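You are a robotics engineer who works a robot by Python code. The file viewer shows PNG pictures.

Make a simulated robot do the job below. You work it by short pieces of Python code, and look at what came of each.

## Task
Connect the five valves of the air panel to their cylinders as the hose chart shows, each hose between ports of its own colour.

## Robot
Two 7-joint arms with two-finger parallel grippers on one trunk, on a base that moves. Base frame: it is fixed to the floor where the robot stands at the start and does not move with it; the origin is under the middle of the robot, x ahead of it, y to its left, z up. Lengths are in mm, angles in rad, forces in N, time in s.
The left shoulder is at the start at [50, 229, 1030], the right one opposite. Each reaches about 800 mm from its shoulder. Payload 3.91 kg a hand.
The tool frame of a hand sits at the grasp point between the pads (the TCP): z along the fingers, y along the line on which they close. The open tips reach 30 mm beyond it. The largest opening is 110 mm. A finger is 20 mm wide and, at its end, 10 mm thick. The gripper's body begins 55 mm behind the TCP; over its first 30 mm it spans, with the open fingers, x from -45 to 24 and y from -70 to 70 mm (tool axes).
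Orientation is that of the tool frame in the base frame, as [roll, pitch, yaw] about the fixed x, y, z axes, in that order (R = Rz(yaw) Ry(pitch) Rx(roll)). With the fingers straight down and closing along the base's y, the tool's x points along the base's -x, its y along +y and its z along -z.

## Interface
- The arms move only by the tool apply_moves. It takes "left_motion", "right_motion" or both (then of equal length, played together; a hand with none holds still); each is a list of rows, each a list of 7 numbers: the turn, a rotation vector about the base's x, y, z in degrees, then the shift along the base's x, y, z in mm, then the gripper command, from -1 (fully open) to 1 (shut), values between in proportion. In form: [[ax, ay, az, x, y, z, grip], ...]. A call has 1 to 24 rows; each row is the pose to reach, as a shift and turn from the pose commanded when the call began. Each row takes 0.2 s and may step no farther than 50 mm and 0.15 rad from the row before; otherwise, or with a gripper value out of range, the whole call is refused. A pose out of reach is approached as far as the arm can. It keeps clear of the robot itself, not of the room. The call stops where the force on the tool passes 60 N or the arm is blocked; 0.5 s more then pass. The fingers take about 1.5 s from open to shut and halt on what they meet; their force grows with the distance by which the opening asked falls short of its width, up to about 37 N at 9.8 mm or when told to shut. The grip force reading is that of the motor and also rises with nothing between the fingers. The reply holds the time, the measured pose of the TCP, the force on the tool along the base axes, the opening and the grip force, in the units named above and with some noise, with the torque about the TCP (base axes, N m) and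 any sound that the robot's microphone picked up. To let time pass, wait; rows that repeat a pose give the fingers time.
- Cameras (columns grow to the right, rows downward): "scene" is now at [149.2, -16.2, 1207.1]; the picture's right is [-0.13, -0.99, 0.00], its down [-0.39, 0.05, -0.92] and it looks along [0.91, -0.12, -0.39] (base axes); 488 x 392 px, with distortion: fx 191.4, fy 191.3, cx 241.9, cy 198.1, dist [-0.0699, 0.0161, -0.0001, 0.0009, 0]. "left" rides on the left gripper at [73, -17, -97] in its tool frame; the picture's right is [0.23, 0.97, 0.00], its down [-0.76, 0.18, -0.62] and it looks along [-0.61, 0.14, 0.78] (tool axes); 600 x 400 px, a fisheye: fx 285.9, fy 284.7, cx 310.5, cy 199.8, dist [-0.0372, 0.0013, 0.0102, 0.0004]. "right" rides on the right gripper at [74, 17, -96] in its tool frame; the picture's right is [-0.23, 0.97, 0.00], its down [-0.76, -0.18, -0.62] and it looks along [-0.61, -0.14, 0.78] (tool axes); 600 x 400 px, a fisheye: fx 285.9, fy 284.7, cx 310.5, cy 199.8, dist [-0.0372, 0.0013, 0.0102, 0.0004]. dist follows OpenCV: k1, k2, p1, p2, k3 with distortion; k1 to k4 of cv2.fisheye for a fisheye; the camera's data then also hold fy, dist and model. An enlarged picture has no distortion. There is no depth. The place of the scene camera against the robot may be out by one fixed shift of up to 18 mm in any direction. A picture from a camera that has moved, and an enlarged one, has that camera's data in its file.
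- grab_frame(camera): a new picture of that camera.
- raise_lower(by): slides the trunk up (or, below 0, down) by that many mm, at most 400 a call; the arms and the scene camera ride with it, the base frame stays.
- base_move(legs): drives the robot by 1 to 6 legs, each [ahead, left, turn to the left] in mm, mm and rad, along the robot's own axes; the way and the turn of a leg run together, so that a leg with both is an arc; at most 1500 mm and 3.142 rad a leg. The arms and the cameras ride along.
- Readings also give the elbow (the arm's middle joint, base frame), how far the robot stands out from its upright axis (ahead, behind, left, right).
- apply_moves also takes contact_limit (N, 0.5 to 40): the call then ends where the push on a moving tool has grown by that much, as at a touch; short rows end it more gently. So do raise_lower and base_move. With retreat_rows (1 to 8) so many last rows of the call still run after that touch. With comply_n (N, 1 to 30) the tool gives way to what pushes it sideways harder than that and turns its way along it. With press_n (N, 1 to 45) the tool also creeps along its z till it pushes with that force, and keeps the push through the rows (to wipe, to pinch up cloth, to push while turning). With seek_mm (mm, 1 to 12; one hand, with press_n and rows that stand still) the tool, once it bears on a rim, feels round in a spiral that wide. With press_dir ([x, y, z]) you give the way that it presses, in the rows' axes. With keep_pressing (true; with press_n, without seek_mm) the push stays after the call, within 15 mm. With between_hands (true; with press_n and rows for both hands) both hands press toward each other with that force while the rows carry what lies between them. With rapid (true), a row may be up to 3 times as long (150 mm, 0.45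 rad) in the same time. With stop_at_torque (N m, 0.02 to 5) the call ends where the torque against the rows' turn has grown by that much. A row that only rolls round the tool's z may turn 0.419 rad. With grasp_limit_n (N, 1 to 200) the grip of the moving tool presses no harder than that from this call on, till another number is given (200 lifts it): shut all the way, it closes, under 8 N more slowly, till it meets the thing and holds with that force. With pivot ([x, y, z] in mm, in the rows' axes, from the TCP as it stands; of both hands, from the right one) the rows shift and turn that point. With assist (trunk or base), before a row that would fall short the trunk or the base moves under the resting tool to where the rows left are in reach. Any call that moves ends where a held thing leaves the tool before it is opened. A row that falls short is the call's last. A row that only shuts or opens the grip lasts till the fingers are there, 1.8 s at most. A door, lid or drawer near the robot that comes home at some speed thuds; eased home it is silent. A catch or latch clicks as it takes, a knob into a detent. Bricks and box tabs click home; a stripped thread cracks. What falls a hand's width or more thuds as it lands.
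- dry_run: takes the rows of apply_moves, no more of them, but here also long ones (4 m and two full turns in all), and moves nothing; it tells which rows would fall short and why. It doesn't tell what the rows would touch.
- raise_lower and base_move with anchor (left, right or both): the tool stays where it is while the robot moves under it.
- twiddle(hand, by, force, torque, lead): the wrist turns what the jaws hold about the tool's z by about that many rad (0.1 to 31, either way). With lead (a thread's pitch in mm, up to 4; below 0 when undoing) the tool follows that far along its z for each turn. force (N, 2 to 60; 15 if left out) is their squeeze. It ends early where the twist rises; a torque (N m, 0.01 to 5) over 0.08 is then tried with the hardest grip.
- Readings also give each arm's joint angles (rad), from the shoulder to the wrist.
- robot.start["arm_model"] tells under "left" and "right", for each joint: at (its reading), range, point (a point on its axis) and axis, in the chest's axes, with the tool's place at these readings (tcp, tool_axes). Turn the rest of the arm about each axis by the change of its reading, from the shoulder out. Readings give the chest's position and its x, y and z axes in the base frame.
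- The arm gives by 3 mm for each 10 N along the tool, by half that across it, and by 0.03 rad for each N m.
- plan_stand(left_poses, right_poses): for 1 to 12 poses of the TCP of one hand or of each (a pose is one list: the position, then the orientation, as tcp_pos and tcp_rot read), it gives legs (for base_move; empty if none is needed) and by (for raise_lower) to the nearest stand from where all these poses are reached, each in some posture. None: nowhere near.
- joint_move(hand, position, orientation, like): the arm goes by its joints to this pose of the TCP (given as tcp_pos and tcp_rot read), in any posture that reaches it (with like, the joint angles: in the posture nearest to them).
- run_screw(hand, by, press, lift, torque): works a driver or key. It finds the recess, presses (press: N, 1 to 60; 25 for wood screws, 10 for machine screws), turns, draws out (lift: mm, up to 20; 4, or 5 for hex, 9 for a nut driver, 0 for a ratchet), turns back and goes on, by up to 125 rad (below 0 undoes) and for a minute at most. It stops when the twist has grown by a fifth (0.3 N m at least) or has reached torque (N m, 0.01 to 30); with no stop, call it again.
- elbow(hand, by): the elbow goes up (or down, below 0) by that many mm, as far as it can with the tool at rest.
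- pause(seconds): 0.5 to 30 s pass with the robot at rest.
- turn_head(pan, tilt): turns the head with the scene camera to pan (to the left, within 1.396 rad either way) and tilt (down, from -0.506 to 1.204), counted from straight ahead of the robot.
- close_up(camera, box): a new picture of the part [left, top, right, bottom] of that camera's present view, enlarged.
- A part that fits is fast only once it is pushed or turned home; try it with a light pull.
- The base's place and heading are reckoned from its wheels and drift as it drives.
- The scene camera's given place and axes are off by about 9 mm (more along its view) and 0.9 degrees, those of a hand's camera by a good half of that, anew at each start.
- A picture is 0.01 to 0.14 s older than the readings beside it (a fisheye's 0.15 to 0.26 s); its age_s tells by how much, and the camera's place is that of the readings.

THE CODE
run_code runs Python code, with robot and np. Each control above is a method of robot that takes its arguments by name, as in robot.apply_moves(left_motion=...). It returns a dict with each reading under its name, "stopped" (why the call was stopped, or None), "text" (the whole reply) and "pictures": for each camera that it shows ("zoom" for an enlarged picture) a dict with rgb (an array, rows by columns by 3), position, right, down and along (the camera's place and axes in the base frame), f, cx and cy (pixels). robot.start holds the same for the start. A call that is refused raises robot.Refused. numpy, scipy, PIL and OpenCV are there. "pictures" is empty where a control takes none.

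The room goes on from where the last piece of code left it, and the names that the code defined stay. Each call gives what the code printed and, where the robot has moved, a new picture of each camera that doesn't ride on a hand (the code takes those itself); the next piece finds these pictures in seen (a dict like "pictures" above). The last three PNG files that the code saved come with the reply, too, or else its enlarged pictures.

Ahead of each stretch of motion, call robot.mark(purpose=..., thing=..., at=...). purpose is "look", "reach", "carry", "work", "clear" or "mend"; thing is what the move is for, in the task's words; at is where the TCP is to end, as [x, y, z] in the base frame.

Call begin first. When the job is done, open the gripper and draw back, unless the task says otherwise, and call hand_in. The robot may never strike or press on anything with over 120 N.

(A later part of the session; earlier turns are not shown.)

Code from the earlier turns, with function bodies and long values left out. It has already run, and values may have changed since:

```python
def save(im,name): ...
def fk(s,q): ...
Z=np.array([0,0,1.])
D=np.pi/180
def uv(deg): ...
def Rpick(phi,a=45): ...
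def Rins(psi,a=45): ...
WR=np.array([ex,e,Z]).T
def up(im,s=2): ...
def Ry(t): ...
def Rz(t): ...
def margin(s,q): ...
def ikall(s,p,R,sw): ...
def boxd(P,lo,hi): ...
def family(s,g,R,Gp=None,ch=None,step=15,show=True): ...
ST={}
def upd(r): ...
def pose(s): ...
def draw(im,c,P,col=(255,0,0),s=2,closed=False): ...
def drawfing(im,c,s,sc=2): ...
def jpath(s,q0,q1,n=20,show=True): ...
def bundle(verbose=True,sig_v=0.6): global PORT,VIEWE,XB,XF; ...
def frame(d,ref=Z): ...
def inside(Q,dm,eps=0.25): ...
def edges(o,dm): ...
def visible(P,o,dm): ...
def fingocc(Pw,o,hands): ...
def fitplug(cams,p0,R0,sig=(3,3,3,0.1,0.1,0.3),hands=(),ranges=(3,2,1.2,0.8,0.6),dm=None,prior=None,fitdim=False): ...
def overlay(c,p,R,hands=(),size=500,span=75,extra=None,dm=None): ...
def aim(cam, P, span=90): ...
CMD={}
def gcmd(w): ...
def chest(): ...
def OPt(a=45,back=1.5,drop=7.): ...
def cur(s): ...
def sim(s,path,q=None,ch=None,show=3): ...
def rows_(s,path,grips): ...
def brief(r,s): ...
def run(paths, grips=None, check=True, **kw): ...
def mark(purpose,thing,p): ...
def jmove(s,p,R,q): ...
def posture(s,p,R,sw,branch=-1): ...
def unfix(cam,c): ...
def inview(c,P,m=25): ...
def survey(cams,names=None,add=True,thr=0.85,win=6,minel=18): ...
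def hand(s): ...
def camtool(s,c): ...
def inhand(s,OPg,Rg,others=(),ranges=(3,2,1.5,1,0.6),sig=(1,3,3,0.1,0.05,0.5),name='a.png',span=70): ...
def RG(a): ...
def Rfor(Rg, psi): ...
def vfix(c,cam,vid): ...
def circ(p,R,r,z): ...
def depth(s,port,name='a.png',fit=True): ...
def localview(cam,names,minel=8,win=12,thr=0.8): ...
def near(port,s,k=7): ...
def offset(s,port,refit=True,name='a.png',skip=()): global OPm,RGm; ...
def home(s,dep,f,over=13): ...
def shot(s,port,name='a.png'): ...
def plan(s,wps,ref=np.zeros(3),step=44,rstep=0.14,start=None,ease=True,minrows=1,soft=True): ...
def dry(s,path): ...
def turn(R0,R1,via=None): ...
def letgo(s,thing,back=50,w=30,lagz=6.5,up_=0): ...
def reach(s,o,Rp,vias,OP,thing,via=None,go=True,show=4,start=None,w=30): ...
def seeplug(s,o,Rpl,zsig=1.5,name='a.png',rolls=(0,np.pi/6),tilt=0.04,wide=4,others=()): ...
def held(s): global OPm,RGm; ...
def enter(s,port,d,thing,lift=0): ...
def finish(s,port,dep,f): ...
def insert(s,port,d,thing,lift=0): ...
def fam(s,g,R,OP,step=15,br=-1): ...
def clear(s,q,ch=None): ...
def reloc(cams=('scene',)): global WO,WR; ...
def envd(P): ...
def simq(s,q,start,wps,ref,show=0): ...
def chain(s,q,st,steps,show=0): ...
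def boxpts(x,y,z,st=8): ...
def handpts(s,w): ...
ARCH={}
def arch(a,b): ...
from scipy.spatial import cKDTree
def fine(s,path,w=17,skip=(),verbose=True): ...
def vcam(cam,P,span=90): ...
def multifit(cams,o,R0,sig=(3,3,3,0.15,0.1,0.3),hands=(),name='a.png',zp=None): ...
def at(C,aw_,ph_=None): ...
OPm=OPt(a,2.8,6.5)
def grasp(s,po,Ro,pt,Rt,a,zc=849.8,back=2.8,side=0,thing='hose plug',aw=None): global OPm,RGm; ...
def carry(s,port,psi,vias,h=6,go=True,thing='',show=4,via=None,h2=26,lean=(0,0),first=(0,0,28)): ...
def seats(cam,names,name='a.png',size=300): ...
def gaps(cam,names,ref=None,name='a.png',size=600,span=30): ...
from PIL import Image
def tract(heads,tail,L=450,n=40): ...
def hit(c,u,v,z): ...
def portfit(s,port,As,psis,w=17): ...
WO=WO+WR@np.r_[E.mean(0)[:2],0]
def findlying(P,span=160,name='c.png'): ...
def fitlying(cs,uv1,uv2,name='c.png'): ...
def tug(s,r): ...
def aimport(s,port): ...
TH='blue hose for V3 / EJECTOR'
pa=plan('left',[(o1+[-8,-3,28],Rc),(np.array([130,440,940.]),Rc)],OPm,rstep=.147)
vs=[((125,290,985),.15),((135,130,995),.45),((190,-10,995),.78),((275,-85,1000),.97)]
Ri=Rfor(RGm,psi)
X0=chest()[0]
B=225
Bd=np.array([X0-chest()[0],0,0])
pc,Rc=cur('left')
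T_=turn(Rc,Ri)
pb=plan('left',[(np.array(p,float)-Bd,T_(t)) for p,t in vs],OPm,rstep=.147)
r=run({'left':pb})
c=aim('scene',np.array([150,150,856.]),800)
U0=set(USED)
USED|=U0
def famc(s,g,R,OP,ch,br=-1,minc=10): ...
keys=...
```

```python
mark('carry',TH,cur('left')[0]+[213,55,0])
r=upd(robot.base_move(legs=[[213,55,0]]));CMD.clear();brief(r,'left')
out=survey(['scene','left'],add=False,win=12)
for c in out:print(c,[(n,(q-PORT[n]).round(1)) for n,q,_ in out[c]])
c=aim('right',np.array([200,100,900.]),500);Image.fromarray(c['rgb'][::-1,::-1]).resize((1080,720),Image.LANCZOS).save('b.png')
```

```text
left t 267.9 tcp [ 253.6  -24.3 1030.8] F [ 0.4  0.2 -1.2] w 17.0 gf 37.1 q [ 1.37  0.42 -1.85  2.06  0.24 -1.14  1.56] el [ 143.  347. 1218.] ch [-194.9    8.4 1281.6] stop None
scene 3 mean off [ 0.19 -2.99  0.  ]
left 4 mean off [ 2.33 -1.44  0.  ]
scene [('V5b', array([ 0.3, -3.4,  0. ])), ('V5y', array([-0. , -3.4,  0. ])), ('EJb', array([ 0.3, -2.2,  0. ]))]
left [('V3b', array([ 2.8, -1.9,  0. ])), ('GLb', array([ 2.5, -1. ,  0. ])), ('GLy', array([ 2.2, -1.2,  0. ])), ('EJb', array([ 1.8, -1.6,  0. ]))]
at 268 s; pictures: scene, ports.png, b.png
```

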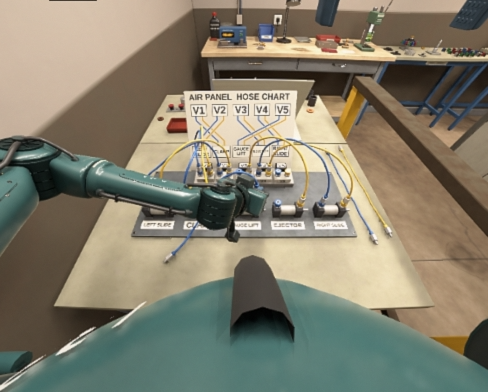

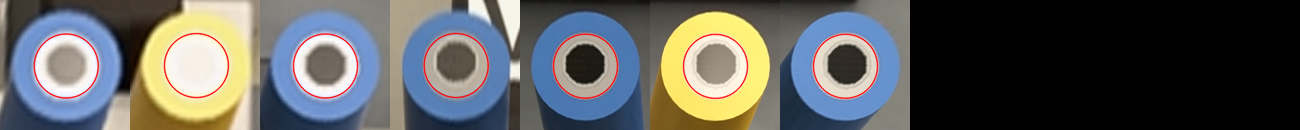

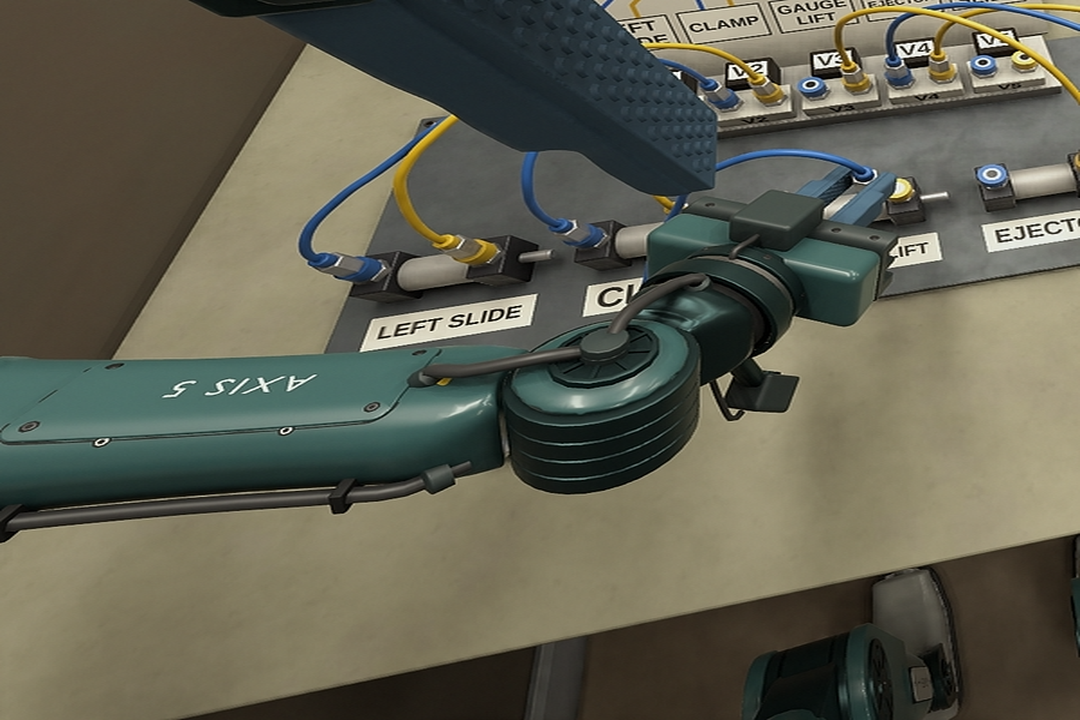

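```python
def shiftW(P,dxy,deg):
    global WO,WR
    Rr=Rz(deg*D);t=np.r_[dxy,0]+P*[1,1,0]-Rr@(P*[1,1,0]);WO=WO+WR@t;WR=WR@Rr;CMD.clear()
shiftW(PORT['EJb'],[0.8,-2.0],-0.3)
hov=PORT['EJb']+Z*(13+7)
pcc=plan('left',[(hov+[-3,8,34],Ri),(hov+Z*14,Ri),(hov,Ri)],OPm,rstep=.147,step=36);sim('left',pcc,show=0);fine('left',pcc+[(pcc[-1][0]-Z*20,Ri)],17,skip=('EJb',))
mark('carry',TH,pcc[-1][0]);r=run({'left':pcc})
d=aimport('left','EJb')
```

```text
rows 6 clear {'table': 91, 'rail': 378, 'wall': 172, 'chart': 297, 'panel': 68, 'self': 58} err 0.0
   fine {}
left t 269.5 tcp [ 271.4 -100.1  975. ] F [-0.1  0.2  0.1] w 17.0 gf 36.7 q [ 1.23  0.16 -1.88  1.72  0.1  -1.06  1.6 ] el [ 143.  268. 1172.] ch [-196.3    7.4 1280.2] stop None
  >> left joints allow a turn about the tool's z of: [5.411, -2.443]
   err [-1.9 -1.4  0.8] [-0.03 -0.33 -0.09]
left 3 mean off [-7.36  0.67  0.  ]
  view ['EJb', 'GLy', 'V5b'] [0.6  0.02 1.52] [ 0.01 -0.01  0.14] res 0.3
(waited)
left 2 mean off [ 2.23 -0.56  0.  ]
  view ['EJb', 'GLy'] [ 0.79  0.25 -0.86] [-0.    0.01  0.01] res 0.2
  in hand [12.38 -0.25 35.39] [ 0.85 -0.    0.53] cost 0.039
  tip - port [-1.96 -0.09  7.87] dir [-0.01  0.01 -1.  ]
at 270 s; pictures: scene, ports.png, a.png
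```

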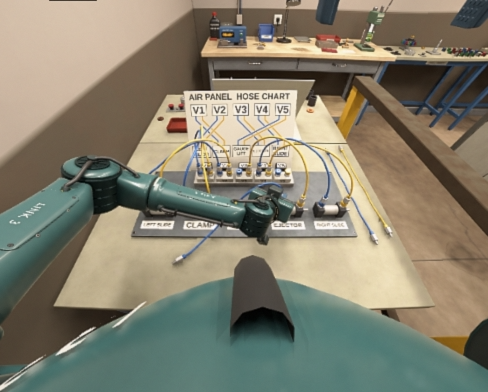

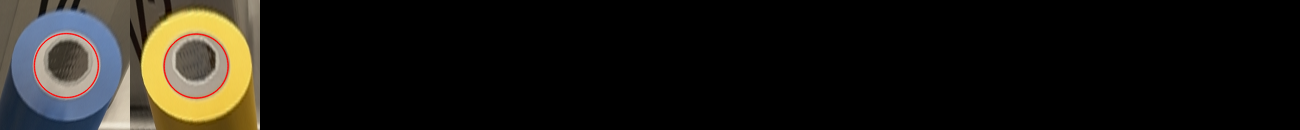

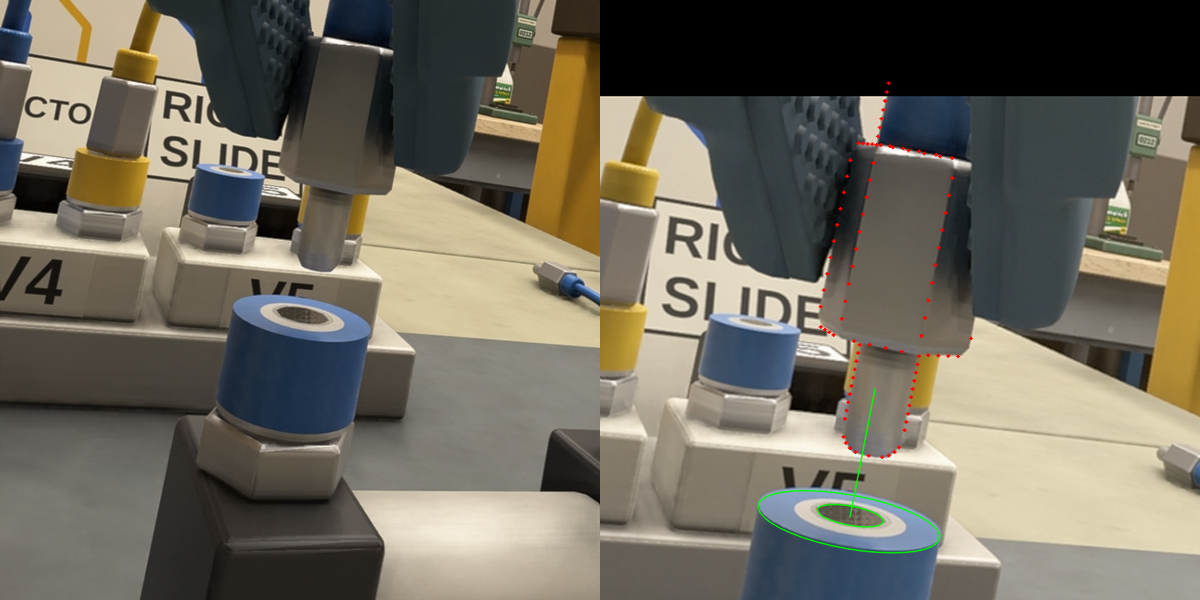

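```python
d=insert('left','EJb',d*[0.6,0.6,1],TH)
cs=findlying((120,200,856))
```

```text
left t 271.3 tcp [273.9 -99.2 963.8] F [ 0.2 -0.4  3.9] w 17.0 gf 37.2 q [ 1.21  0.16 -1.89  1.69  0.07 -1.04  1.61] el [ 141.  268. 1162.] ch [-196.6    7.4 1280.3] stop None
  >> left joints allow a turn about the tool's z of: [5.411, -2.443]
   err [-0.5 -0.6  3. ] [-0.28 -0.38 -0.33]
entered 3.2 F [ 0.2 -0.4  3.9]
left t 273.2 tcp [272.4 -98.8 952.3] F [-4.6  2.1 25.2] w 17.0 gf 37.0 q [ 1.17  0.15 -1.91  1.65 -0.01 -1.02  1.65] el [ 139.  266. 1157.] ch [-200.     8.  1282.6] stop None
  >> left joints allow a turn about the tool's z of: [5.411, -2.443]
  >> heard: snap
   err [-2.  -0.1 13.3] [-1.14 -1.93 -0.62]
left t 273.8 tcp [273.4 -98.7 953.8] F [ 0.7 -3.6 -5.5] w 16.9 gf 36.6 q [ 1.19  0.16 -1.9   1.67  0.05 -1.03  1.62] el [ 141.  266. 1161.] ch [-196.3    6.8 1282. ] stop None
  >> left joints allow a turn about the tool's z of: [5.411, -2.443]
   err [-1.  -0.  -2.3] [-0.08 -0.03 -0.22]
SEATED EJb
at 274 s; pictures: scene, a.png, c.png
```

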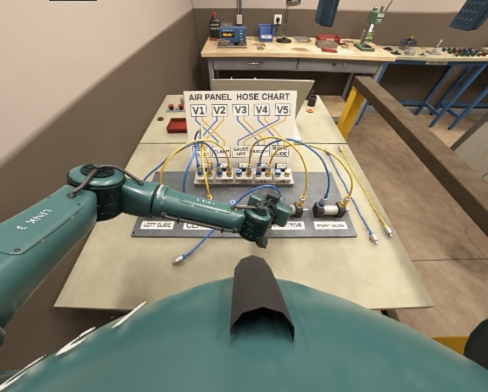

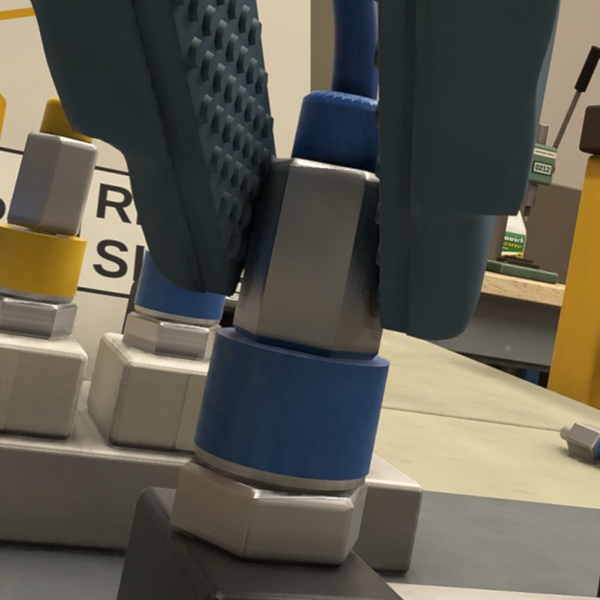

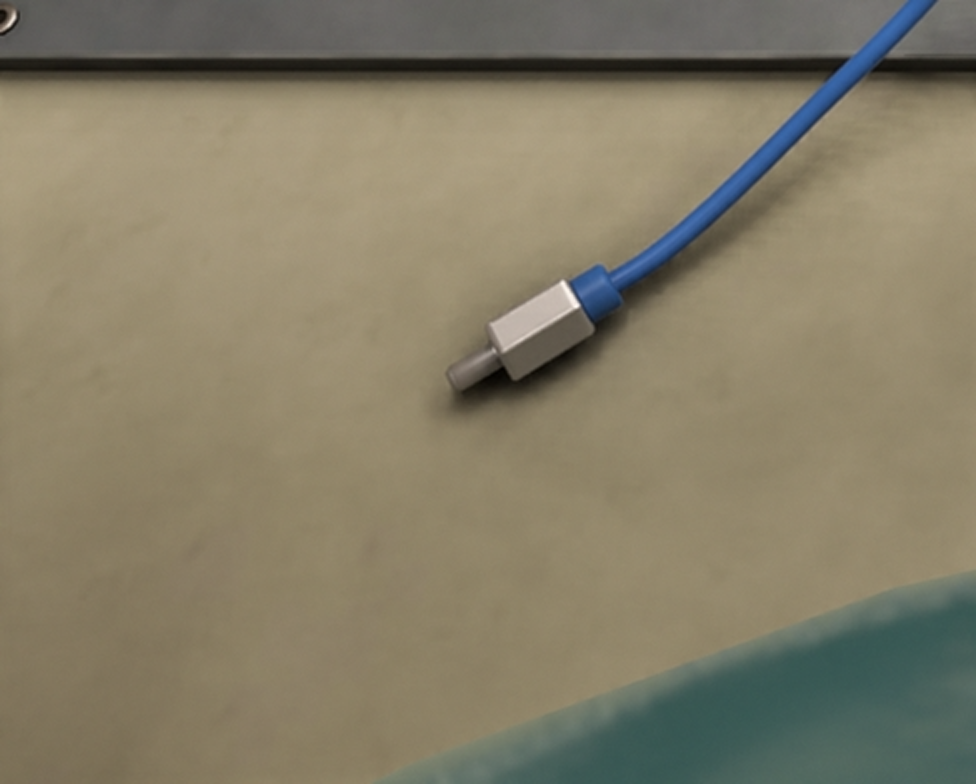

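```python
o,phi=fitlying(cs,(500,354),(605,290))
a=44;Rp=Rpick(phi,a);OP=OPt(a,3.2)
assert 112<phi<135
r=letgo('left',TH,back=40,lagz=2.5,w=28)
gaps('left',['EJb','V4y'],ref=['GLy','V5y','V5b','V3b'],name='b.png')
vv=[((222,-85,1000),.12),((175,-30,1020),.45),((152,100,965),.88)]
pc,Rc=cur('left');T_=turn(Rc,Rp);path=plan('left',[(np.array(p,float),T_(t)) for p,t in vv]+[(o-Rp[:,2]*28+Z*14,Rp)],OP,rstep=.147);fo=fine('left',path+[(o-Rp@OP,Rp)],30)
reach('left',o,Rp,vv,OP,TH,show=3,go=False)
```

```text
cost 0.0753 [125] [126.19 202.71 855.73] phi 125.2 dz 0.021
left t 276.0 tcp [242.3 -81.  972.8] F [-1.1  0.9  0.4] w 27.9 gf 0.0 q [ 1.21  0.22 -1.9   1.84  0.05 -1.13  1.63] el [ 137.  283. 1168.] ch [-196.7    7.2 1281.1] stop None
  >> left joints allow a turn about the tool's z of: [5.411, -2.443]
   err [-3.1  0.9 -2.5] [-0.02  0.13 -0.21]
left 1 mean off [-2.79 -1.29  0.  ]
  view ['GLy'] [0.1  1.14 0.57] [ 0.01 -0.02  0.03] res 0.1
   fine {}
2 [ 194.  -70. 1040.] [ 1.43  0.2  -1.77  2.04  0.66 -1.32  1.39] [ 158.  279. 1234.] 0.0
5 [ 174.  -38. 1057.] [ 1.54  0.19 -1.68  1.95  1.22 -1.43  1.08] [ 161.  276. 1271.] 0.0
8 [ 170.   11. 1041.] [ 1.54  0.19 -1.71  1.77  1.55 -1.61  0.78] [ 161.  275. 1269.] 0.0
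11 [167.  80. 992.] [ 1.46  0.19 -1.84  1.57  1.69 -1.79  0.5 ] [ 159.  276. 1241.] 0.0
14 [156. 156. 917.] [ 1.33  0.26 -2.    1.48  1.61 -1.79  0.33] [ 147.  298. 1202.] 0.0
16 [155. 161. 912.] [ 1.33  0.26 -2.01  1.47  1.61 -1.79  0.32] [ 146.  299. 1199.] 0.0
rows 17 clear {'table': 75, 'rail': 395, 'wall': 197, 'chart': 286, 'panel': 33, 'self': 66} err 0.1
at 276 s; pictures: scene, c.png, ports.png, b.png
```

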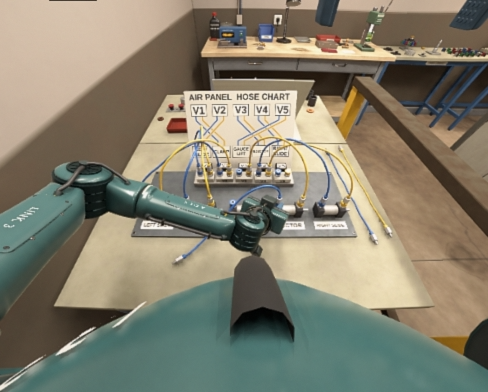

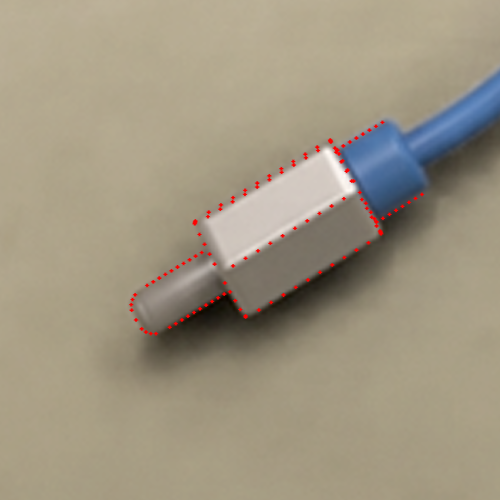

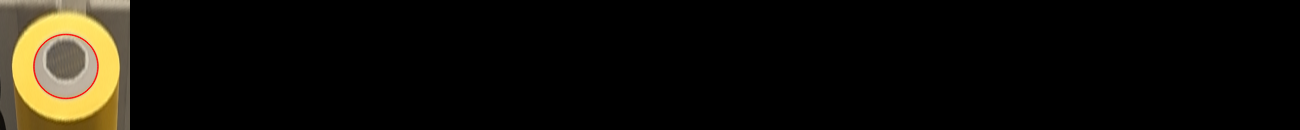

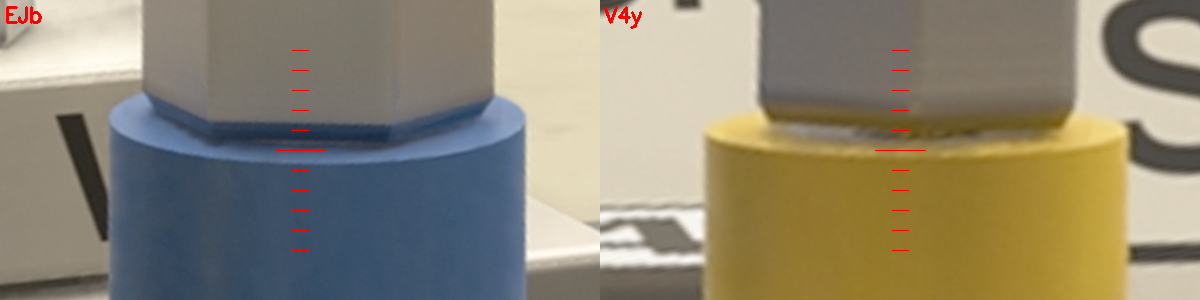

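```python
r=reach('left',o,Rp,vv,OP,TH,show=0)
po,Ro,pt,Rt=seeplug('left',o,frame(uv(phi)),zsig=2)
```

```text
rows 17 clear {'table': 75, 'rail': 395, 'wall': 197, 'chart': 286, 'panel': 33, 'self': 66} err 0.1
DRY every row is in reach
left t 279.6 tcp [151.2 159.9 911.3] F [-0.  -0.5 -0.4] w 29.8 gf 0.0 q [ 1.35  0.26 -2.04  1.48  1.64 -1.76  0.33] el [ 150.  300. 1206.] ch [-196.     8.  1279.5] stop None
  >> left joints allow a turn about the tool's z of: [3.316, -2.618]
   err [-4.2 -1.4 -0.4] [-0.18  0.06  0.24]
  cost 0.0378 [117] [122.28 203.68 854.65] phi 124.9 dz 0.035 roll -4
at 280 s; pictures: scene, a.png
```

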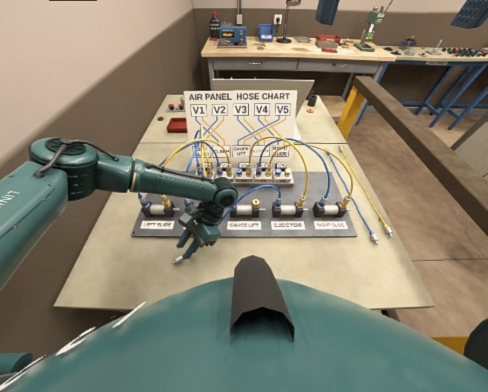

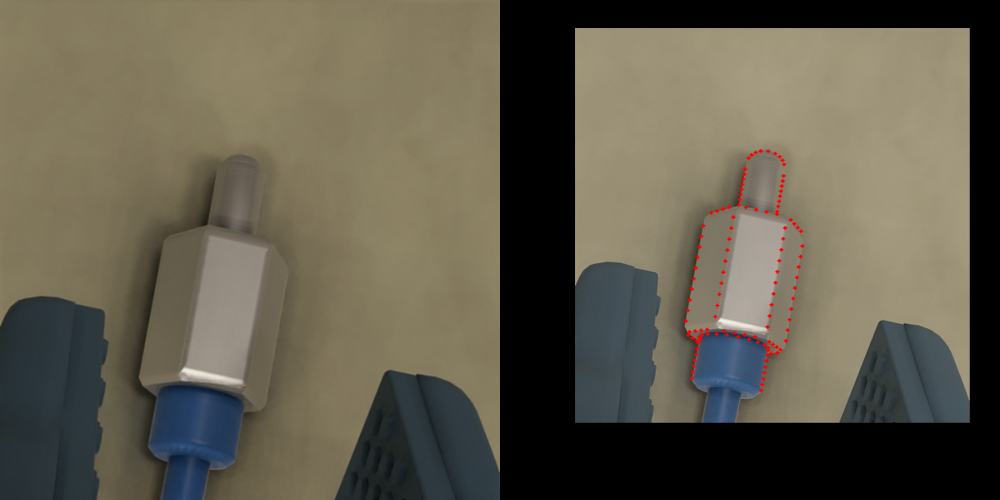

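```python
r=grasp('left',po+[0,-1.0,1.0],Ro,pt,Rt,44,back=3.4,thing=TH)
assert 16<ST['left_gripper_width']<18
vias=[((165,95,975),.5),((290,15,1000),.96),((385,12,990),.99)]
carry('left','V3b',0,vias,h=7,go=False,thing=TH,show=3,first=(-2,-3,28))
```

```text
shift [-10.77  17.57 -32.28] turn [ 0.25 -0.11 -0.41]
left t 280.9 tcp [142.6 179.9 879.6] F [ 0.1 -0.3  0.4] w 29.8 gf 0.1 q [ 1.29  0.28 -2.08  1.47  1.58 -1.71  0.32] el [ 143.  306. 1189.] ch [-196.     8.  1279.5] stop None
  >> left joints allow a turn about the tool's z of: [3.316, -2.618]
   err [-2.   1.1  0.2] [-0.    0.16  0.23]
left t 282.1 tcp [142.5 180.  879.6] F [ 0.1 -0.1 -0.3] w 17.0 gf 36.5 q [ 1.29  0.28 -2.08  1.47  1.58 -1.71  0.32] el [ 143.  306. 1189.] ch [-196.     8.  1279.5] stop None
  >> left joints allow a turn about the tool's z of: [3.316, -2.618]
   err [-2.2  1.1  0.2] [-0.09  0.09  0.23]
  held [ 6.08 -0.11 35.42] [0.72 0.01 0.69] cost 0.045 axis over corner 7.3
2 [145. 156. 956.] [ 1.47  0.42 -1.97  1.82  1.56 -1.64  0.65] [ 142.  348. 1242.] 0.0
5 [ 161.  100. 1002.] [ 1.56  0.42 -1.87  2.    1.42 -1.53  1.05] [ 144.  347. 1269.] 0.0
8 [ 191.   53. 1024.] [ 1.58  0.37 -1.84  2.07  1.12 -1.47  1.44] [ 150.  330. 1276.] 0.0
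11 [ 255.   17. 1031.] [ 1.54  0.28 -1.87  1.96  0.74 -1.45  1.76] [ 157.  304. 1263.] 0.0
14 [ 374.   12. 1017.] [ 1.49  0.22 -1.88  1.55  0.65 -1.19  1.65] [ 159.  285. 1249.] 0.0
17 [417.  15. 975.] [ 1.4   0.15 -1.9   1.29  0.61 -1.03  1.61] [ 158.  264. 1221.] 0.1
18 [417.  15. 974.] [ 1.4   0.15 -1.91  1.29  0.61 -1.03  1.61] [ 158.  264. 1221.] 0.0
rows 19 clear {'table': 71, 'rail': 456, 'wall': 145, 'chart': 189, 'panel': 40, 'self': 62} err 0.1
   fine {'fing-port': (2, 'V3y', 19), 'fing-hose': (10, 'V3y', 19), 'body-hose': (16, 'V2y', 15), 'cam-port': (16, 'GLy', 19)}
DRY every row is in reach
at 282 s; pictures: scene, a.png
```

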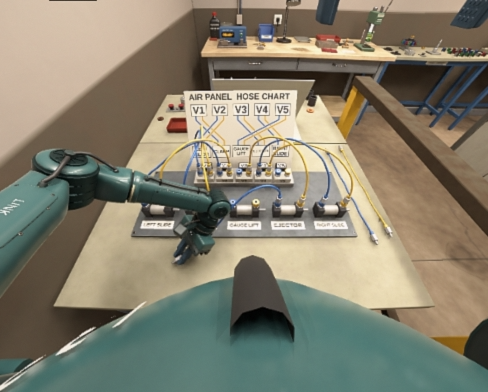

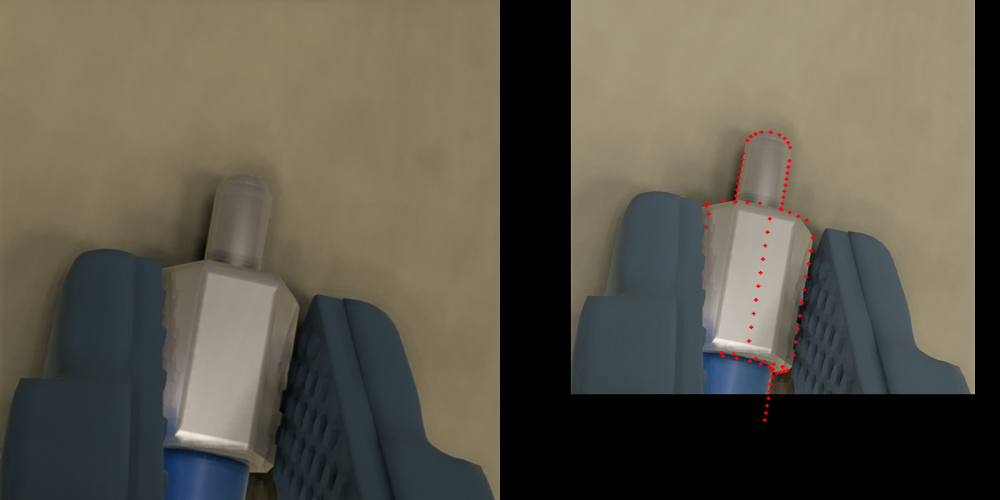

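```python
r=carry('left','V3b',0,vias,h=7,thing=TH,show=0,first=(-2,-3,28))
upd(robot.pause(seconds=0.5))
d=offset('left','V3b')
```

```text
rows 19 clear {'table': 71, 'rail': 456, 'wall': 145, 'chart': 189, 'panel': 40, 'self': 62} err 0.1
   fine {'fing-port': (2, 'V3y', 19), 'fing-hose': (10, 'V3y', 19), 'body-hose': (16, 'V2y', 15), 'cam-port': (16, 'GLy', 19)}
left t 286.2 tcp [415.6  15.2 973.6] F [ 0.7 -0.6 -0.1] w 17.0 gf 36.9 q [ 1.39  0.16 -1.89  1.3   0.59 -1.04  1.6 ] el [ 161.  268. 1219.] ch [-196.     8.  1279.8] stop None
  >> left joints allow a turn about the tool's z of: [5.061, -2.443]
   err [-1.7  0.7 -0.1] [-0.06 -0.07 -0.01]
left 2 mean off [0.6  0.42 0.  ]
  view ['V3b', 'V5b'] [ 0.18 -0.63 -0.33] [-0.01  0.01 -0.01] res 0.1
  in hand [ 6.11 -0.06 35.5 ] [0.74 0.01 0.68] cost 0.055
  tip - port [-0.84  0.88  6.36] dir [-0.02  0.01 -1.  ]
at 287 s; pictures: scene, ports.png, a.png
```

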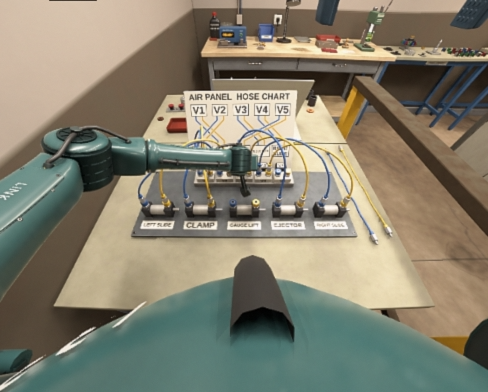

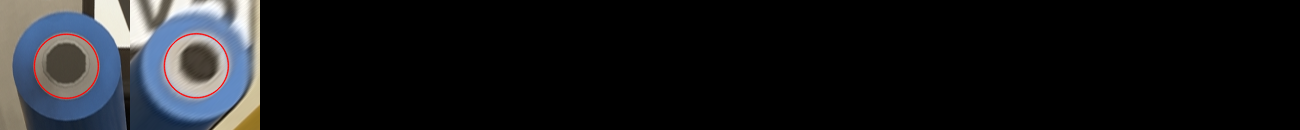

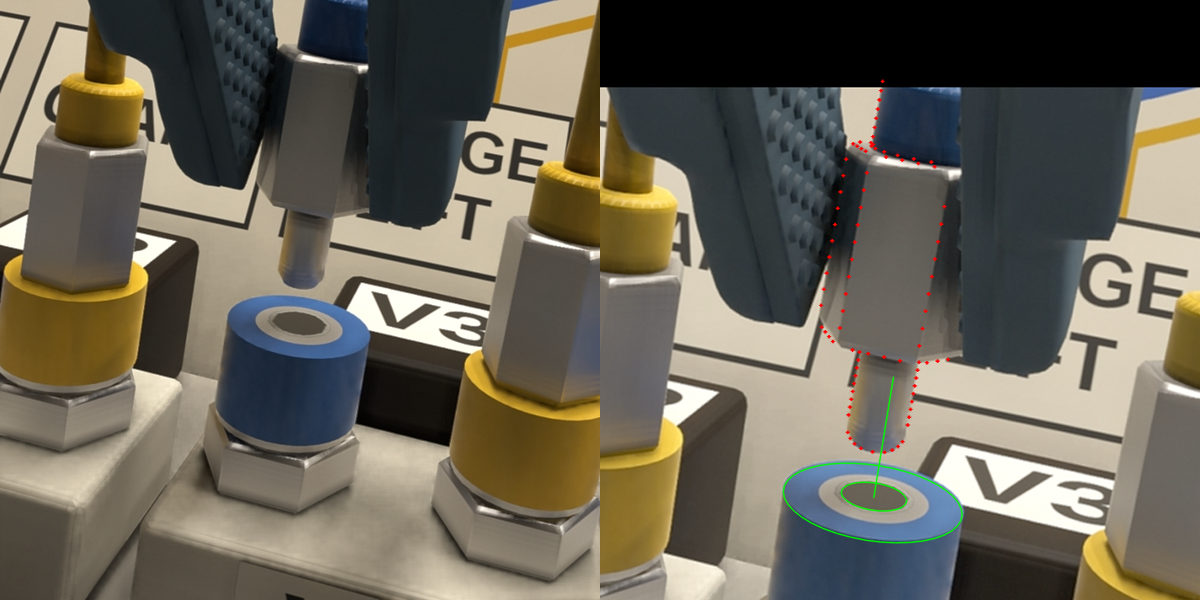

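```python
d=insert('left','V3b',d*[0.6,0.8,1],TH)
```

```text
left t 288.2 tcp [416.9  13.3 963.5] F [-2.9  1.6  3.9] w 17.0 gf 37.0 q [ 1.37  0.14 -1.91  1.26  0.58 -1.02  1.62] el [ 155.  262. 1216.] ch [-197.9    7.1 1282.5] stop None
  >> left joints allow a turn about the tool's z of: [5.061, -2.443]
   err [-0.9 -0.6  1.6] [ 0.02 -0.07 -0.03]
entered 4.1 F [-2.9  1.6  3.9]
left t 289.7 tcp [415.6  14.1 951.9] F [-5.7  3.2 21.1] w 17.0 gf 37.1 q [ 1.34  0.13 -1.92  1.24  0.53 -1.01  1.65] el [ 154.  257. 1206.] ch [-200.1    8.  1282.6] stop None
  >> left joints allow a turn about the tool's z of: [5.061, -2.443]
  >> heard: snap
   err [-2.3  0.3 11. ] [ 0.03 -1.44  0.31]
left t 290.3 tcp [417.1  13.5 953.8] F [-1.2  0.9 -5.4] w 17.0 gf 36.9 q [ 1.35  0.14 -1.9   1.25  0.57 -1.01  1.62] el [ 156.  261. 1207.] ch [-195.1    7.7 1282.1] stop None
  >> left joints allow a turn about the tool's z of: [5.061, -2.443]
   err [-0.7 -0.4 -2.9] [0.02 0.22 0.02]
SEATED V3b
at 290 s; pictures: scene, a.png
```

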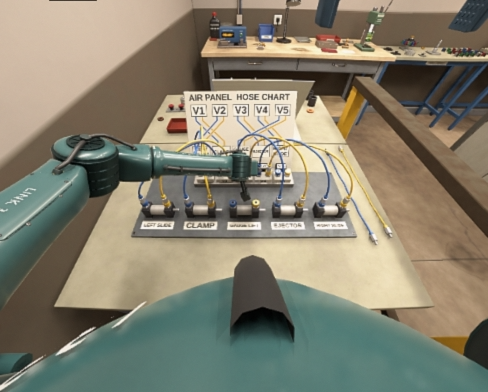

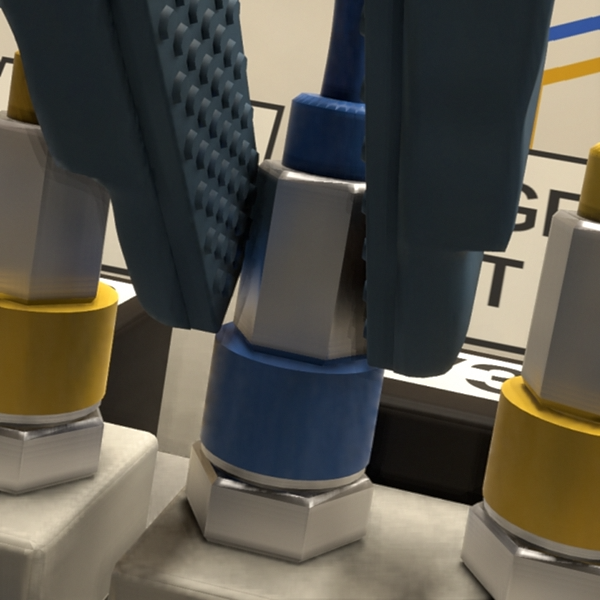

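```python
ARCH['V3b']=arch('V3b','EJb')
r=letgo('left',TH,back=48,lagz=2.8,w=22.5)
gaps('left',['V3b','V3y','V2y','V2b'],ref=['V5b','V5y','GLy'],name='b.png')
pc,Rc=cur('left')
for pk,Rk in[((240,150,1230),Rins(-25,60)),((240,170,1200),Rins(-35,55)),((260,170,1260),Rins(-35,60))]:
    T_=turn(Rc,Rk);pp=plan('left',[(np.array([290,20,1045.]),T_(.15)),(np.array([235,60,1130.]),T_(.55)),(np.array(pk,float),Rk)],rstep=.147)
    sim('left',pp,show=4);fine('left',pp,23)
cs=findlying((200,-455,856),span=200)
```

```text
left t 291.9 tcp [381.   14.  986.2] F [-0.2  0.2 -0.7] w 22.8 gf 0.1 q [ 1.42  0.21 -1.9   1.48  0.57 -1.14  1.69] el [ 157.  283. 1230.] ch [-196.8    7.6 1283. ] stop None
  >> left joints allow a turn about the tool's z of: [5.061, -2.443]
   err [-2.3  0.1 -1. ] [-0.06 -0.18 -0.12]
left 1 mean off [  7.94 -11.02   0.  ]
  view ['V5b'] [ 0.34  4.66 -3.24] [0.05 0.03 0.05] res 0.1
3 [ 261.   30. 1076.] [ 1.6   0.39 -1.82  2.06  0.75 -1.39  1.69] [ 147.  338. 1288.] 0.0
7 [ 237.  127. 1209.] [ 1.9   0.84 -1.61  2.2   1.4  -1.3   1.02] [  64.  453. 1355.] 0.0
10 [ 240.  150. 1230.] [ 1.93  0.91 -1.58  2.16  1.52 -1.32  0.86] [  47.  468. 1356.] 0.0
rows 11 clear {'table': 140, 'rail': 458, 'wall': 28, 'chart': 251, 'panel': 74, 'self': 71} err 0.1
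   fine {'body-hose': (19, 'V1y', 0)}
3 [ 262.   29. 1076.] [ 1.61  0.41 -1.84  2.08  0.71 -1.35  1.67] [ 145.  343. 1289.] 0.0
7 [ 237.  141. 1188.] [ 1.91  0.97 -1.72  2.26  1.35 -1.1   0.83] [  35.  481. 1344.] 0.1
10 [ 240.  170. 1200.] [ 1.93  1.07 -1.71  2.22  1.48 -1.09  0.62] [  11.  498. 1340.] 0.0
rows 11 clear {'table': 139, 'rail': 458, 'wall': -1, 'chart': 251, 'panel': 74, 'self': 72} err 0.1
   fine {'body-hose': (18, 'V1y', 0)}
3 [ 262.   30. 1075.] [ 1.61  0.41 -1.84  2.07  0.74 -1.35  1.65] [ 145.  342. 1290.] 0.0
7 [ 241.  120. 1210.] [ 1.93  0.84 -1.65  2.19  1.42 -1.22  0.9 ] [  61.  455. 1359.] 0.0
11 [ 260.  170. 1260.] [ 1.99  0.95 -1.59  2.02  1.69 -1.29  0.5 ] [  32.  478. 1363.] 0.0
rows 12 clear {'table': 140, 'rail': 458, 'wall': 19, 'chart': 251, 'panel': 74, 'self': 72} err 0.1
   fine {'body-hose': (18, 'V1y', 0)}
at 292 s; pictures: scene, ports.png, b.png, c.png
```

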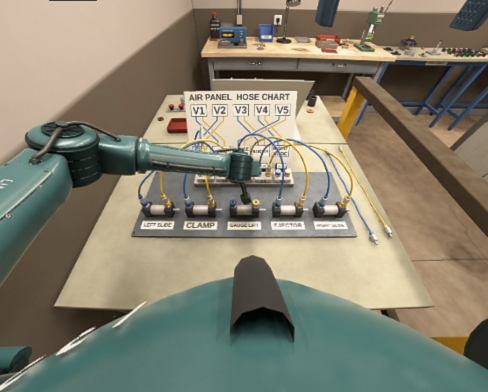

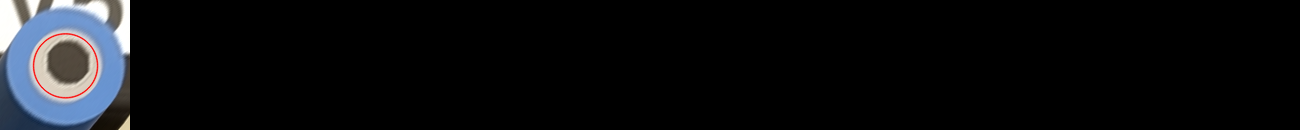

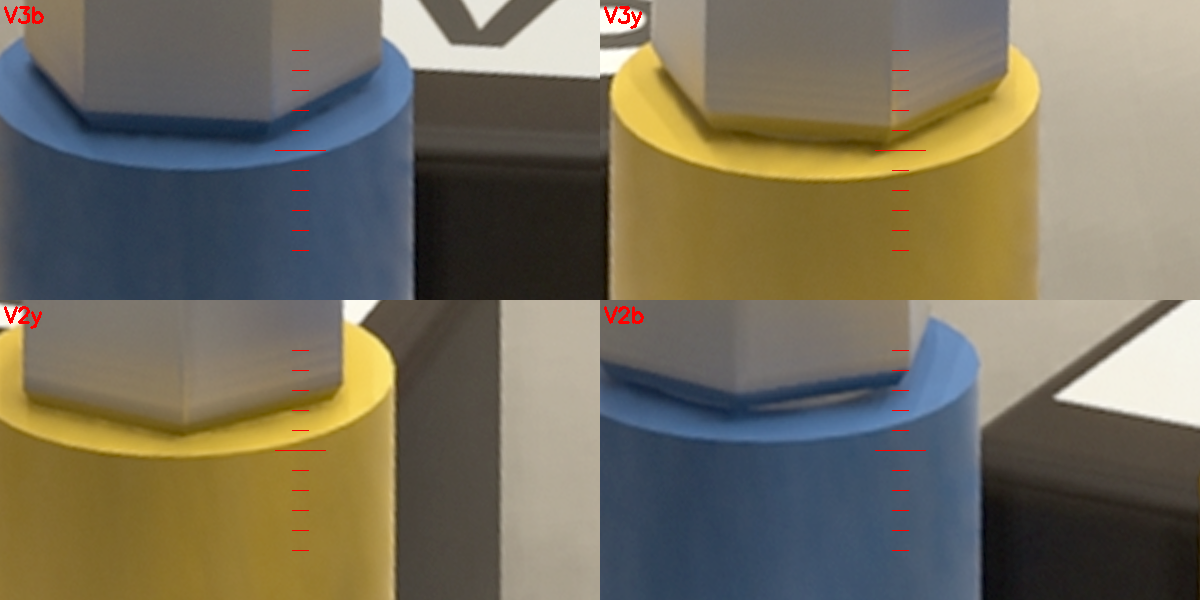

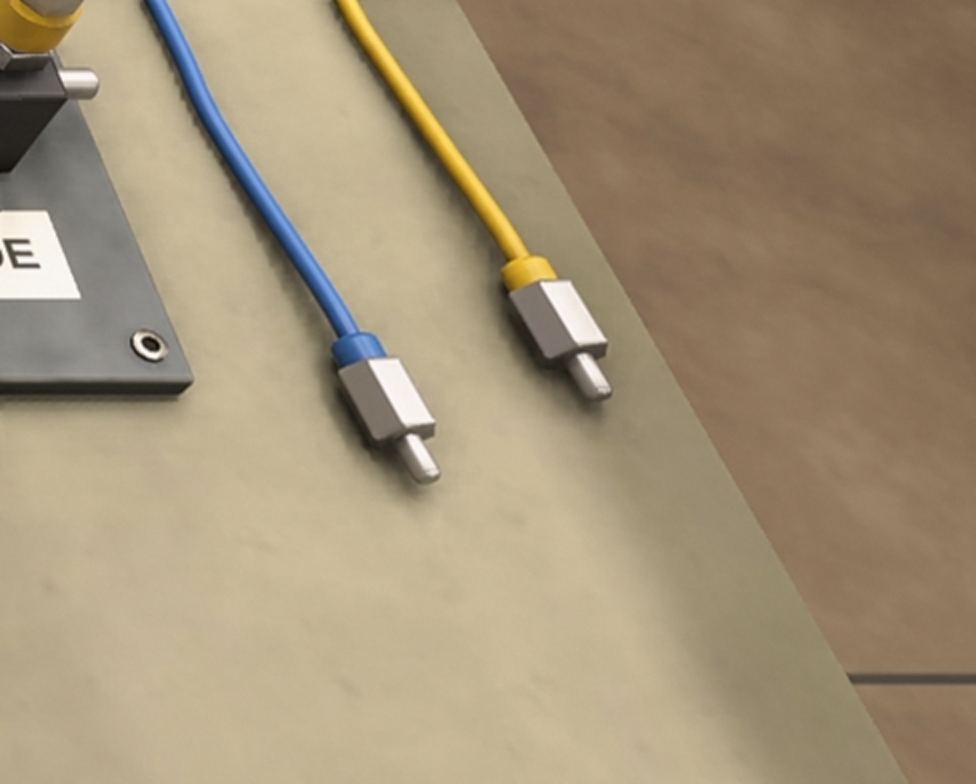

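```python
ob5,phb5=fitlying(cs,(408,438),(358,345),name='a.png');oy5,phy5=fitlying(cs,(580,355),(528,268),name='b.png')
pc,Rc=cur('left')
for pk,Rk in[((360,140,1290),Rins(-20,68)),((380,120,1280),Rins(-25,70))]:
    T_=turn(Rc,Rk);pp=plan('left',[(np.array([305,16,1055.]),T_(.15)),(np.array([285,40,1170.]),T_(.55)),(np.array(pk,float),Rk)],rstep=.147)
    sim('left',pp,show=4);fine('left',pp,23)
CH=chest()
Rp=Rpick(180,33);OP=OPt(33,3.2)
fam('right',ob5,Rp,OP,step=10)
print(ST['right_joint angles'],pose('right')[0]);print([j['range'] for j in robot.start['arm_model']['right']['joints']] if 'joints' in robot.start['arm_model']['right'] else robot.start['arm_model']['right'])
```

```text
cost 0.0975 [114] [ 183.49 -427.13  855.59] phi -176.0 dz 0.002
  cost 0.101 [110] [ 208.53 -489.    855.38] phi -178.3 dz -0.001
3 [ 292.   22. 1103.] [ 1.65  0.36 -1.76  1.92  0.91 -1.37  1.57] [ 149.  328. 1304.] 0.0
7 [ 317.   93. 1251.] [ 1.89  0.56 -1.53  1.73  1.51 -1.45  0.9 ] [ 113.  384. 1369.] 0.0
11 [ 360.  140. 1290.] [ 1.92  0.56 -1.5   1.46  1.63 -1.53  0.57] [ 109.  385. 1377.] 0.0
rows 12 clear {'table': 143, 'rail': 458, 'wall': 109, 'chart': 251, 'panel': 76, 'self': 71} err 0.1
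   fine {'body-hose': (19, 'V1y', 0)}
3 [ 293.   22. 1101.] [ 1.66  0.37 -1.76  1.92  0.92 -1.35  1.54] [ 149.  329. 1304.] 0.0
7 [ 326.   83. 1245.] [ 1.88  0.52 -1.55  1.66  1.55 -1.43  0.8 ] [ 118.  374. 1369.] 0.0
11 [ 380.  120. 1280.] [ 1.9   0.47 -1.52  1.31  1.66 -1.52  0.43] [ 123.  358. 1376.] 0.0
rows 12 clear {'table': 143, 'rail': 458, 'wall': 123, 'chart': 251, 'panel': 76, 'self': 71} err 0.1
   fine {'body-hose': (19, 'V1y', 0)}
   60 [ 0.69  0.7  -0.65  0.95  0.91 -1.97  0.  ] panel 15 [  22. -411. 1104.]
   70 [ 0.76  0.76 -0.85  0.95  1.09 -1.9   0.05] panel 15 [  26. -423. 1121.]
   80 [ 0.85  0.8  -1.07  0.95  1.25 -1.83  0.08] panel 15 [  32. -431. 1140.]
   90 [ 0.96  0.83 -1.31  0.95  1.41 -1.75  0.1 ] panel 15 [  39. -437. 1159.]
   100 [ 1.07  0.84 -1.55  0.95  1.57 -1.67  0.11] panel 15 [  48. -439. 1178.]
   110 [ 1.19  0.83 -1.79  0.95  1.72 -1.59  0.1 ] panel 15 [  59. -437. 1196.]
   120 [ 1.3   0.81 -2.02  0.95  1.88 -1.51  0.08] panel 15 [  70. -433. 1213.]
   130 [ 1.39  0.76 -2.25  0.95  2.03 -1.43  0.05] panel 15 [  82. -425. 1229.]
   140 [ 1.47  0.71 -2.45  0.95  2.19 -1.36  0.01] panel 15 [  94. -414. 1242.]
[2.316, 0.572, -1.422, 1.672, -0.831, 1.993, -1.826] [ 132.42 -118.57 1413.  ]
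{'at': [2.32076, 0.56479, -1.41494, 1.65003, -0.82798, 2.00992, -1.82876], 'range': [[-1.15192, 2.96706], [-0.40143, 2.56563], [-2.56563, 2.56563], [0.03491, 2.51327], [-2.86234, 2.86234], [-2.00713, 2.00713], [-3.00197, 3.00197]], 'point': [[50.0, -164.6, 0.0], [50.0, -229.0, 0.0], [107.5, -278.8, 53.5], [247.2, -378.2, 188.0], [282.2, -303.7, 241.2], [329.4, -125.3, 328.3], [329.4, -125.2, 273.3]], 'axis': [[0.0, -1.0, 0.0], [0.6816, 0.0, -0.7318], [0.6181, -0.5352, 0.5757], [-0.7341, -0.1311, 0.6663], [0.2313, 0.8742, 0.4269], [-0.9667, 0.2557, 0.0002], [0.0003, 0.0019, -1.0]], 'slides': [False, False, False, False, False, False, False], 'tcp': [329.5, -125.0, 138.3], 'tool_axes': [[-1.0, 0.0006, -0.0003], [0.0006, 1.0, 0.0019], [0.0003, 0.0019, -1.0]]}
at 292 s; pictures: a.png, b.png
```

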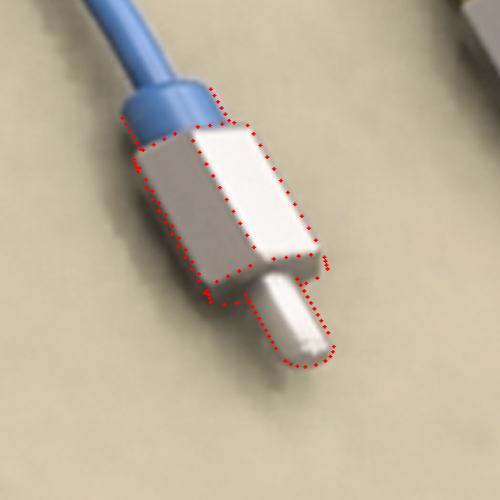

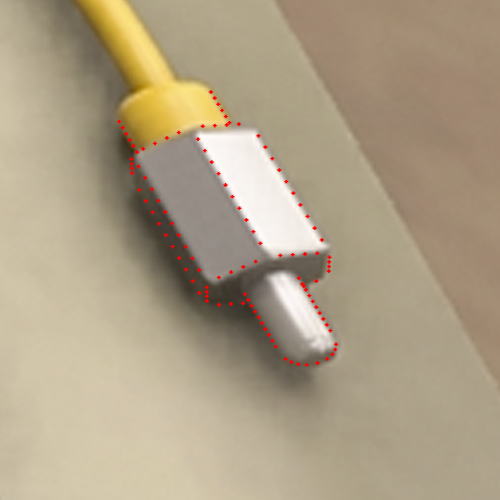

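```python
phi=184;a=33;Rp=Rpick(phi,a);OP=OPt(a,3.2)
q0=np.array(ST['right_joint angles'])
for tgt in[(225,-420,960),(215,-410,1020),(200,-400,1100)]:
    for sw in(110,120):
        q1=posture('right',np.array(tgt,float),Rp,sw)
        if q1 is None:print(tgt,sw,'none');continue
        w_,dev=jpath('right',q0,q1,show=(tgt[2]==1020 and sw==120))
        pts=[(fk('right',q0+(q1-q0)*t)[0]+chest(),fk('right',q0+(q1-q0)*t)[1]) for t in np.linspace(0,1,25)]
        print(tgt,sw,q1,w_,round(dev));fine('right',pts,110)
```

```text
(225, -420, 960) 110 [ 1.43  0.9  -1.91  1.12  1.77 -1.69  0.13] {'table': 136, 'rail': 27, 'wall': 578, 'chart': 174, 'panel': 72, 'self': 98} 367
   fine {'fing-port': (9, 'RSy', 22), 'fing-hose': (15, 'V4y', 22), 'body-hose': (15, 'V4y', 23)}
(225, -420, 960) 120 [ 1.56  0.85 -2.16  1.12  1.92 -1.6   0.11] {'table': 136, 'rail': 27, 'wall': 576, 'chart': 171, 'panel': 72, 'self': 98} 362
   fine {'fing-port': (7, 'RSy', 22), 'fing-hose': (14, 'V4y', 22), 'body-hose': (14, 'V4y', 23)}
(215, -410, 1020) 110 [ 1.63  0.97 -2.02  1.3   1.85 -1.76  0.22] {'table': 196, 'rail': 36, 'wall': 578, 'chart': 213, 'panel': 132, 'self': 98} 348
   fine {'fing-hose': (12, 'V4y', 22)}
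0.0 [ 133. -117. 1415.] [ 0.  0. -1.] [  51. -373. 1469.]
0.1 [ 133.  -56. 1411.] [-0.23  0.42 -0.88] [  57. -381. 1454.]
0.2 [ 159.  -10. 1439.] [-0.31  0.77 -0.55] [  63. -390. 1438.]
0.3 [ 227.    5. 1475.] [-0.15  0.97 -0.17] [  67. -399. 1422.]
0.4 [ 328.  -23. 1484.] [0.22 0.97 0.1 ] [  69. -408. 1406.]
0.5 [ 430.  -91. 1442.] [0.64 0.76 0.12] [  71. -416. 1389.]
0.6 [ 496. -185. 1349.] [ 0.89  0.43 -0.13] [  70. -425. 1373.]
0.7 [ 498. -282. 1226.] [ 0.85  0.09 -0.51] [  68. -433. 1357.]
0.8 [ 434. -357. 1112.] [ 0.51 -0.12 -0.85] [  65. -441. 1342.]
0.9 [ 327. -399. 1038.] [-0.02 -0.16 -0.99] [  60. -449. 1327.]
1.0 [ 215. -410. 1020.] [-0.54 -0.04 -0.84] [  54. -456. 1313.]
(215, -410, 1020) 120 [ 1.78  0.91 -2.28  1.3   1.98 -1.66  0.18] {'table': 196, 'rail': 36, 'wall': 576, 'chart': 210, 'panel': 131, 'self': 98} 343
   fine {'fing-hose': (13, 'V4y', 22)}
(200, -400, 1100) 110 [ 1.93  1.01 -2.18  1.46  1.96 -1.85  0.29] {'table': 276, 'rail': 66, 'wall': 577, 'chart': 265, 'panel': 207, 'self': 98} 329
   fine {}
(200, -400, 1100) 120 [ 2.08  0.93 -2.44  1.46  2.08 -1.75  0.23] {'table': 276, 'rail': 66, 'wall': 574, 'chart': 261, 'panel': 207, 'self': 98} 325
   fine {}
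at 292 s; pictures: none, as the robot has not moved
```

```python
from scipy.optimize import minimize
ch=chest();pre=ob5-Rp[:,2]*28+Z*14-Rp@OP
qf=posture('right',pre,Rp,115);print(pre,qf)
AP=np.vstack(list(ARCH.values()));trA=cKDTree(AP)
def legs(qm,n=10):
    return [q0+(qm-q0)*t for t in np.linspace(0,1,n+1)],[qm+(qf-qm)*t for t in np.linspace(0,1,n+1)]
def cost(x,verb=False):
    qm=np.r_[x[:5],-0.45,x[5]];A,B_=legs(qm,8);F=[fk('right',q) for q in A+B_[1:]];P=np.array([f[0] for f in F])+ch
    L=np.linalg.norm(np.diff(P,axis=0),axis=1).sum();u=(P[8]-P[0])/np.linalg.norm(P[8]-P[0]);dev=np.linalg.norm(np.cross(P[:9]-P[0],u),axis=1).max()
    pen=max(0,dev-150)*5
    for q,f in list(zip(A+B_[1:],F))[1:-2]:
        e,_=clear('right',q,ch);pen+=sum(max(0,45-v) for v in e.values())*3
        pen+=max(0,100-trA.query(f[0]+ch)[0])*3
    J=np.abs(qm-q0).sum()+np.abs(qf-qm).sum();pen+=max(0,0.15-margin('right',qm))*3000
    if verb:print('L',L,'dev',dev,'pen',pen,'J',J,qm);print(P.round())
    return L+pen+120*J
best=None
for t in(0.5,0.65,0.8):
    qm=q0+(qf-q0)*t;s_=minimize(cost,np.r_[qm[:5],qm[6]],method='Nelder-Mead',options=dict(maxfev=500,xatol=.02,fatol=2))
    if best is None or s_.fun<best.fun:best=s_
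cost(best.x,True)
```

```text
[ 226.56 -424.12  917.09] [ 1.36  0.82 -1.97  1.    1.81 -1.6   0.07]
L 1038.5036019611 dev 149.78230529762448 pen 0 J 10.838628373761827 [ 1.72  0.89 -1.97  1.75  0.25 -0.45 -1.24]
[[ 133. -117. 1415.]
 [ 145.  -72. 1389.]
 [ 164.  -33. 1379.]
 [ 197.   -6. 1377.]
 [ 248.    2. 1371.]
 [ 310.  -12. 1351.]
 [ 373.  -51. 1309.]
 [ 420. -111. 1242.]
 [ 438. -189. 1157.]
 [ 453. -248. 1116.]
 [ 450. -304. 1071.]
 [ 431. -353. 1027.]
 [ 397. -392.  987.]
 [ 355. -418.  955.]
 [ 309. -431.  932.]
 [ 265. -432.  920.]
 [ 227. -424.  917.]]
at 292 s; pictures: none, as the robot has not moved
```

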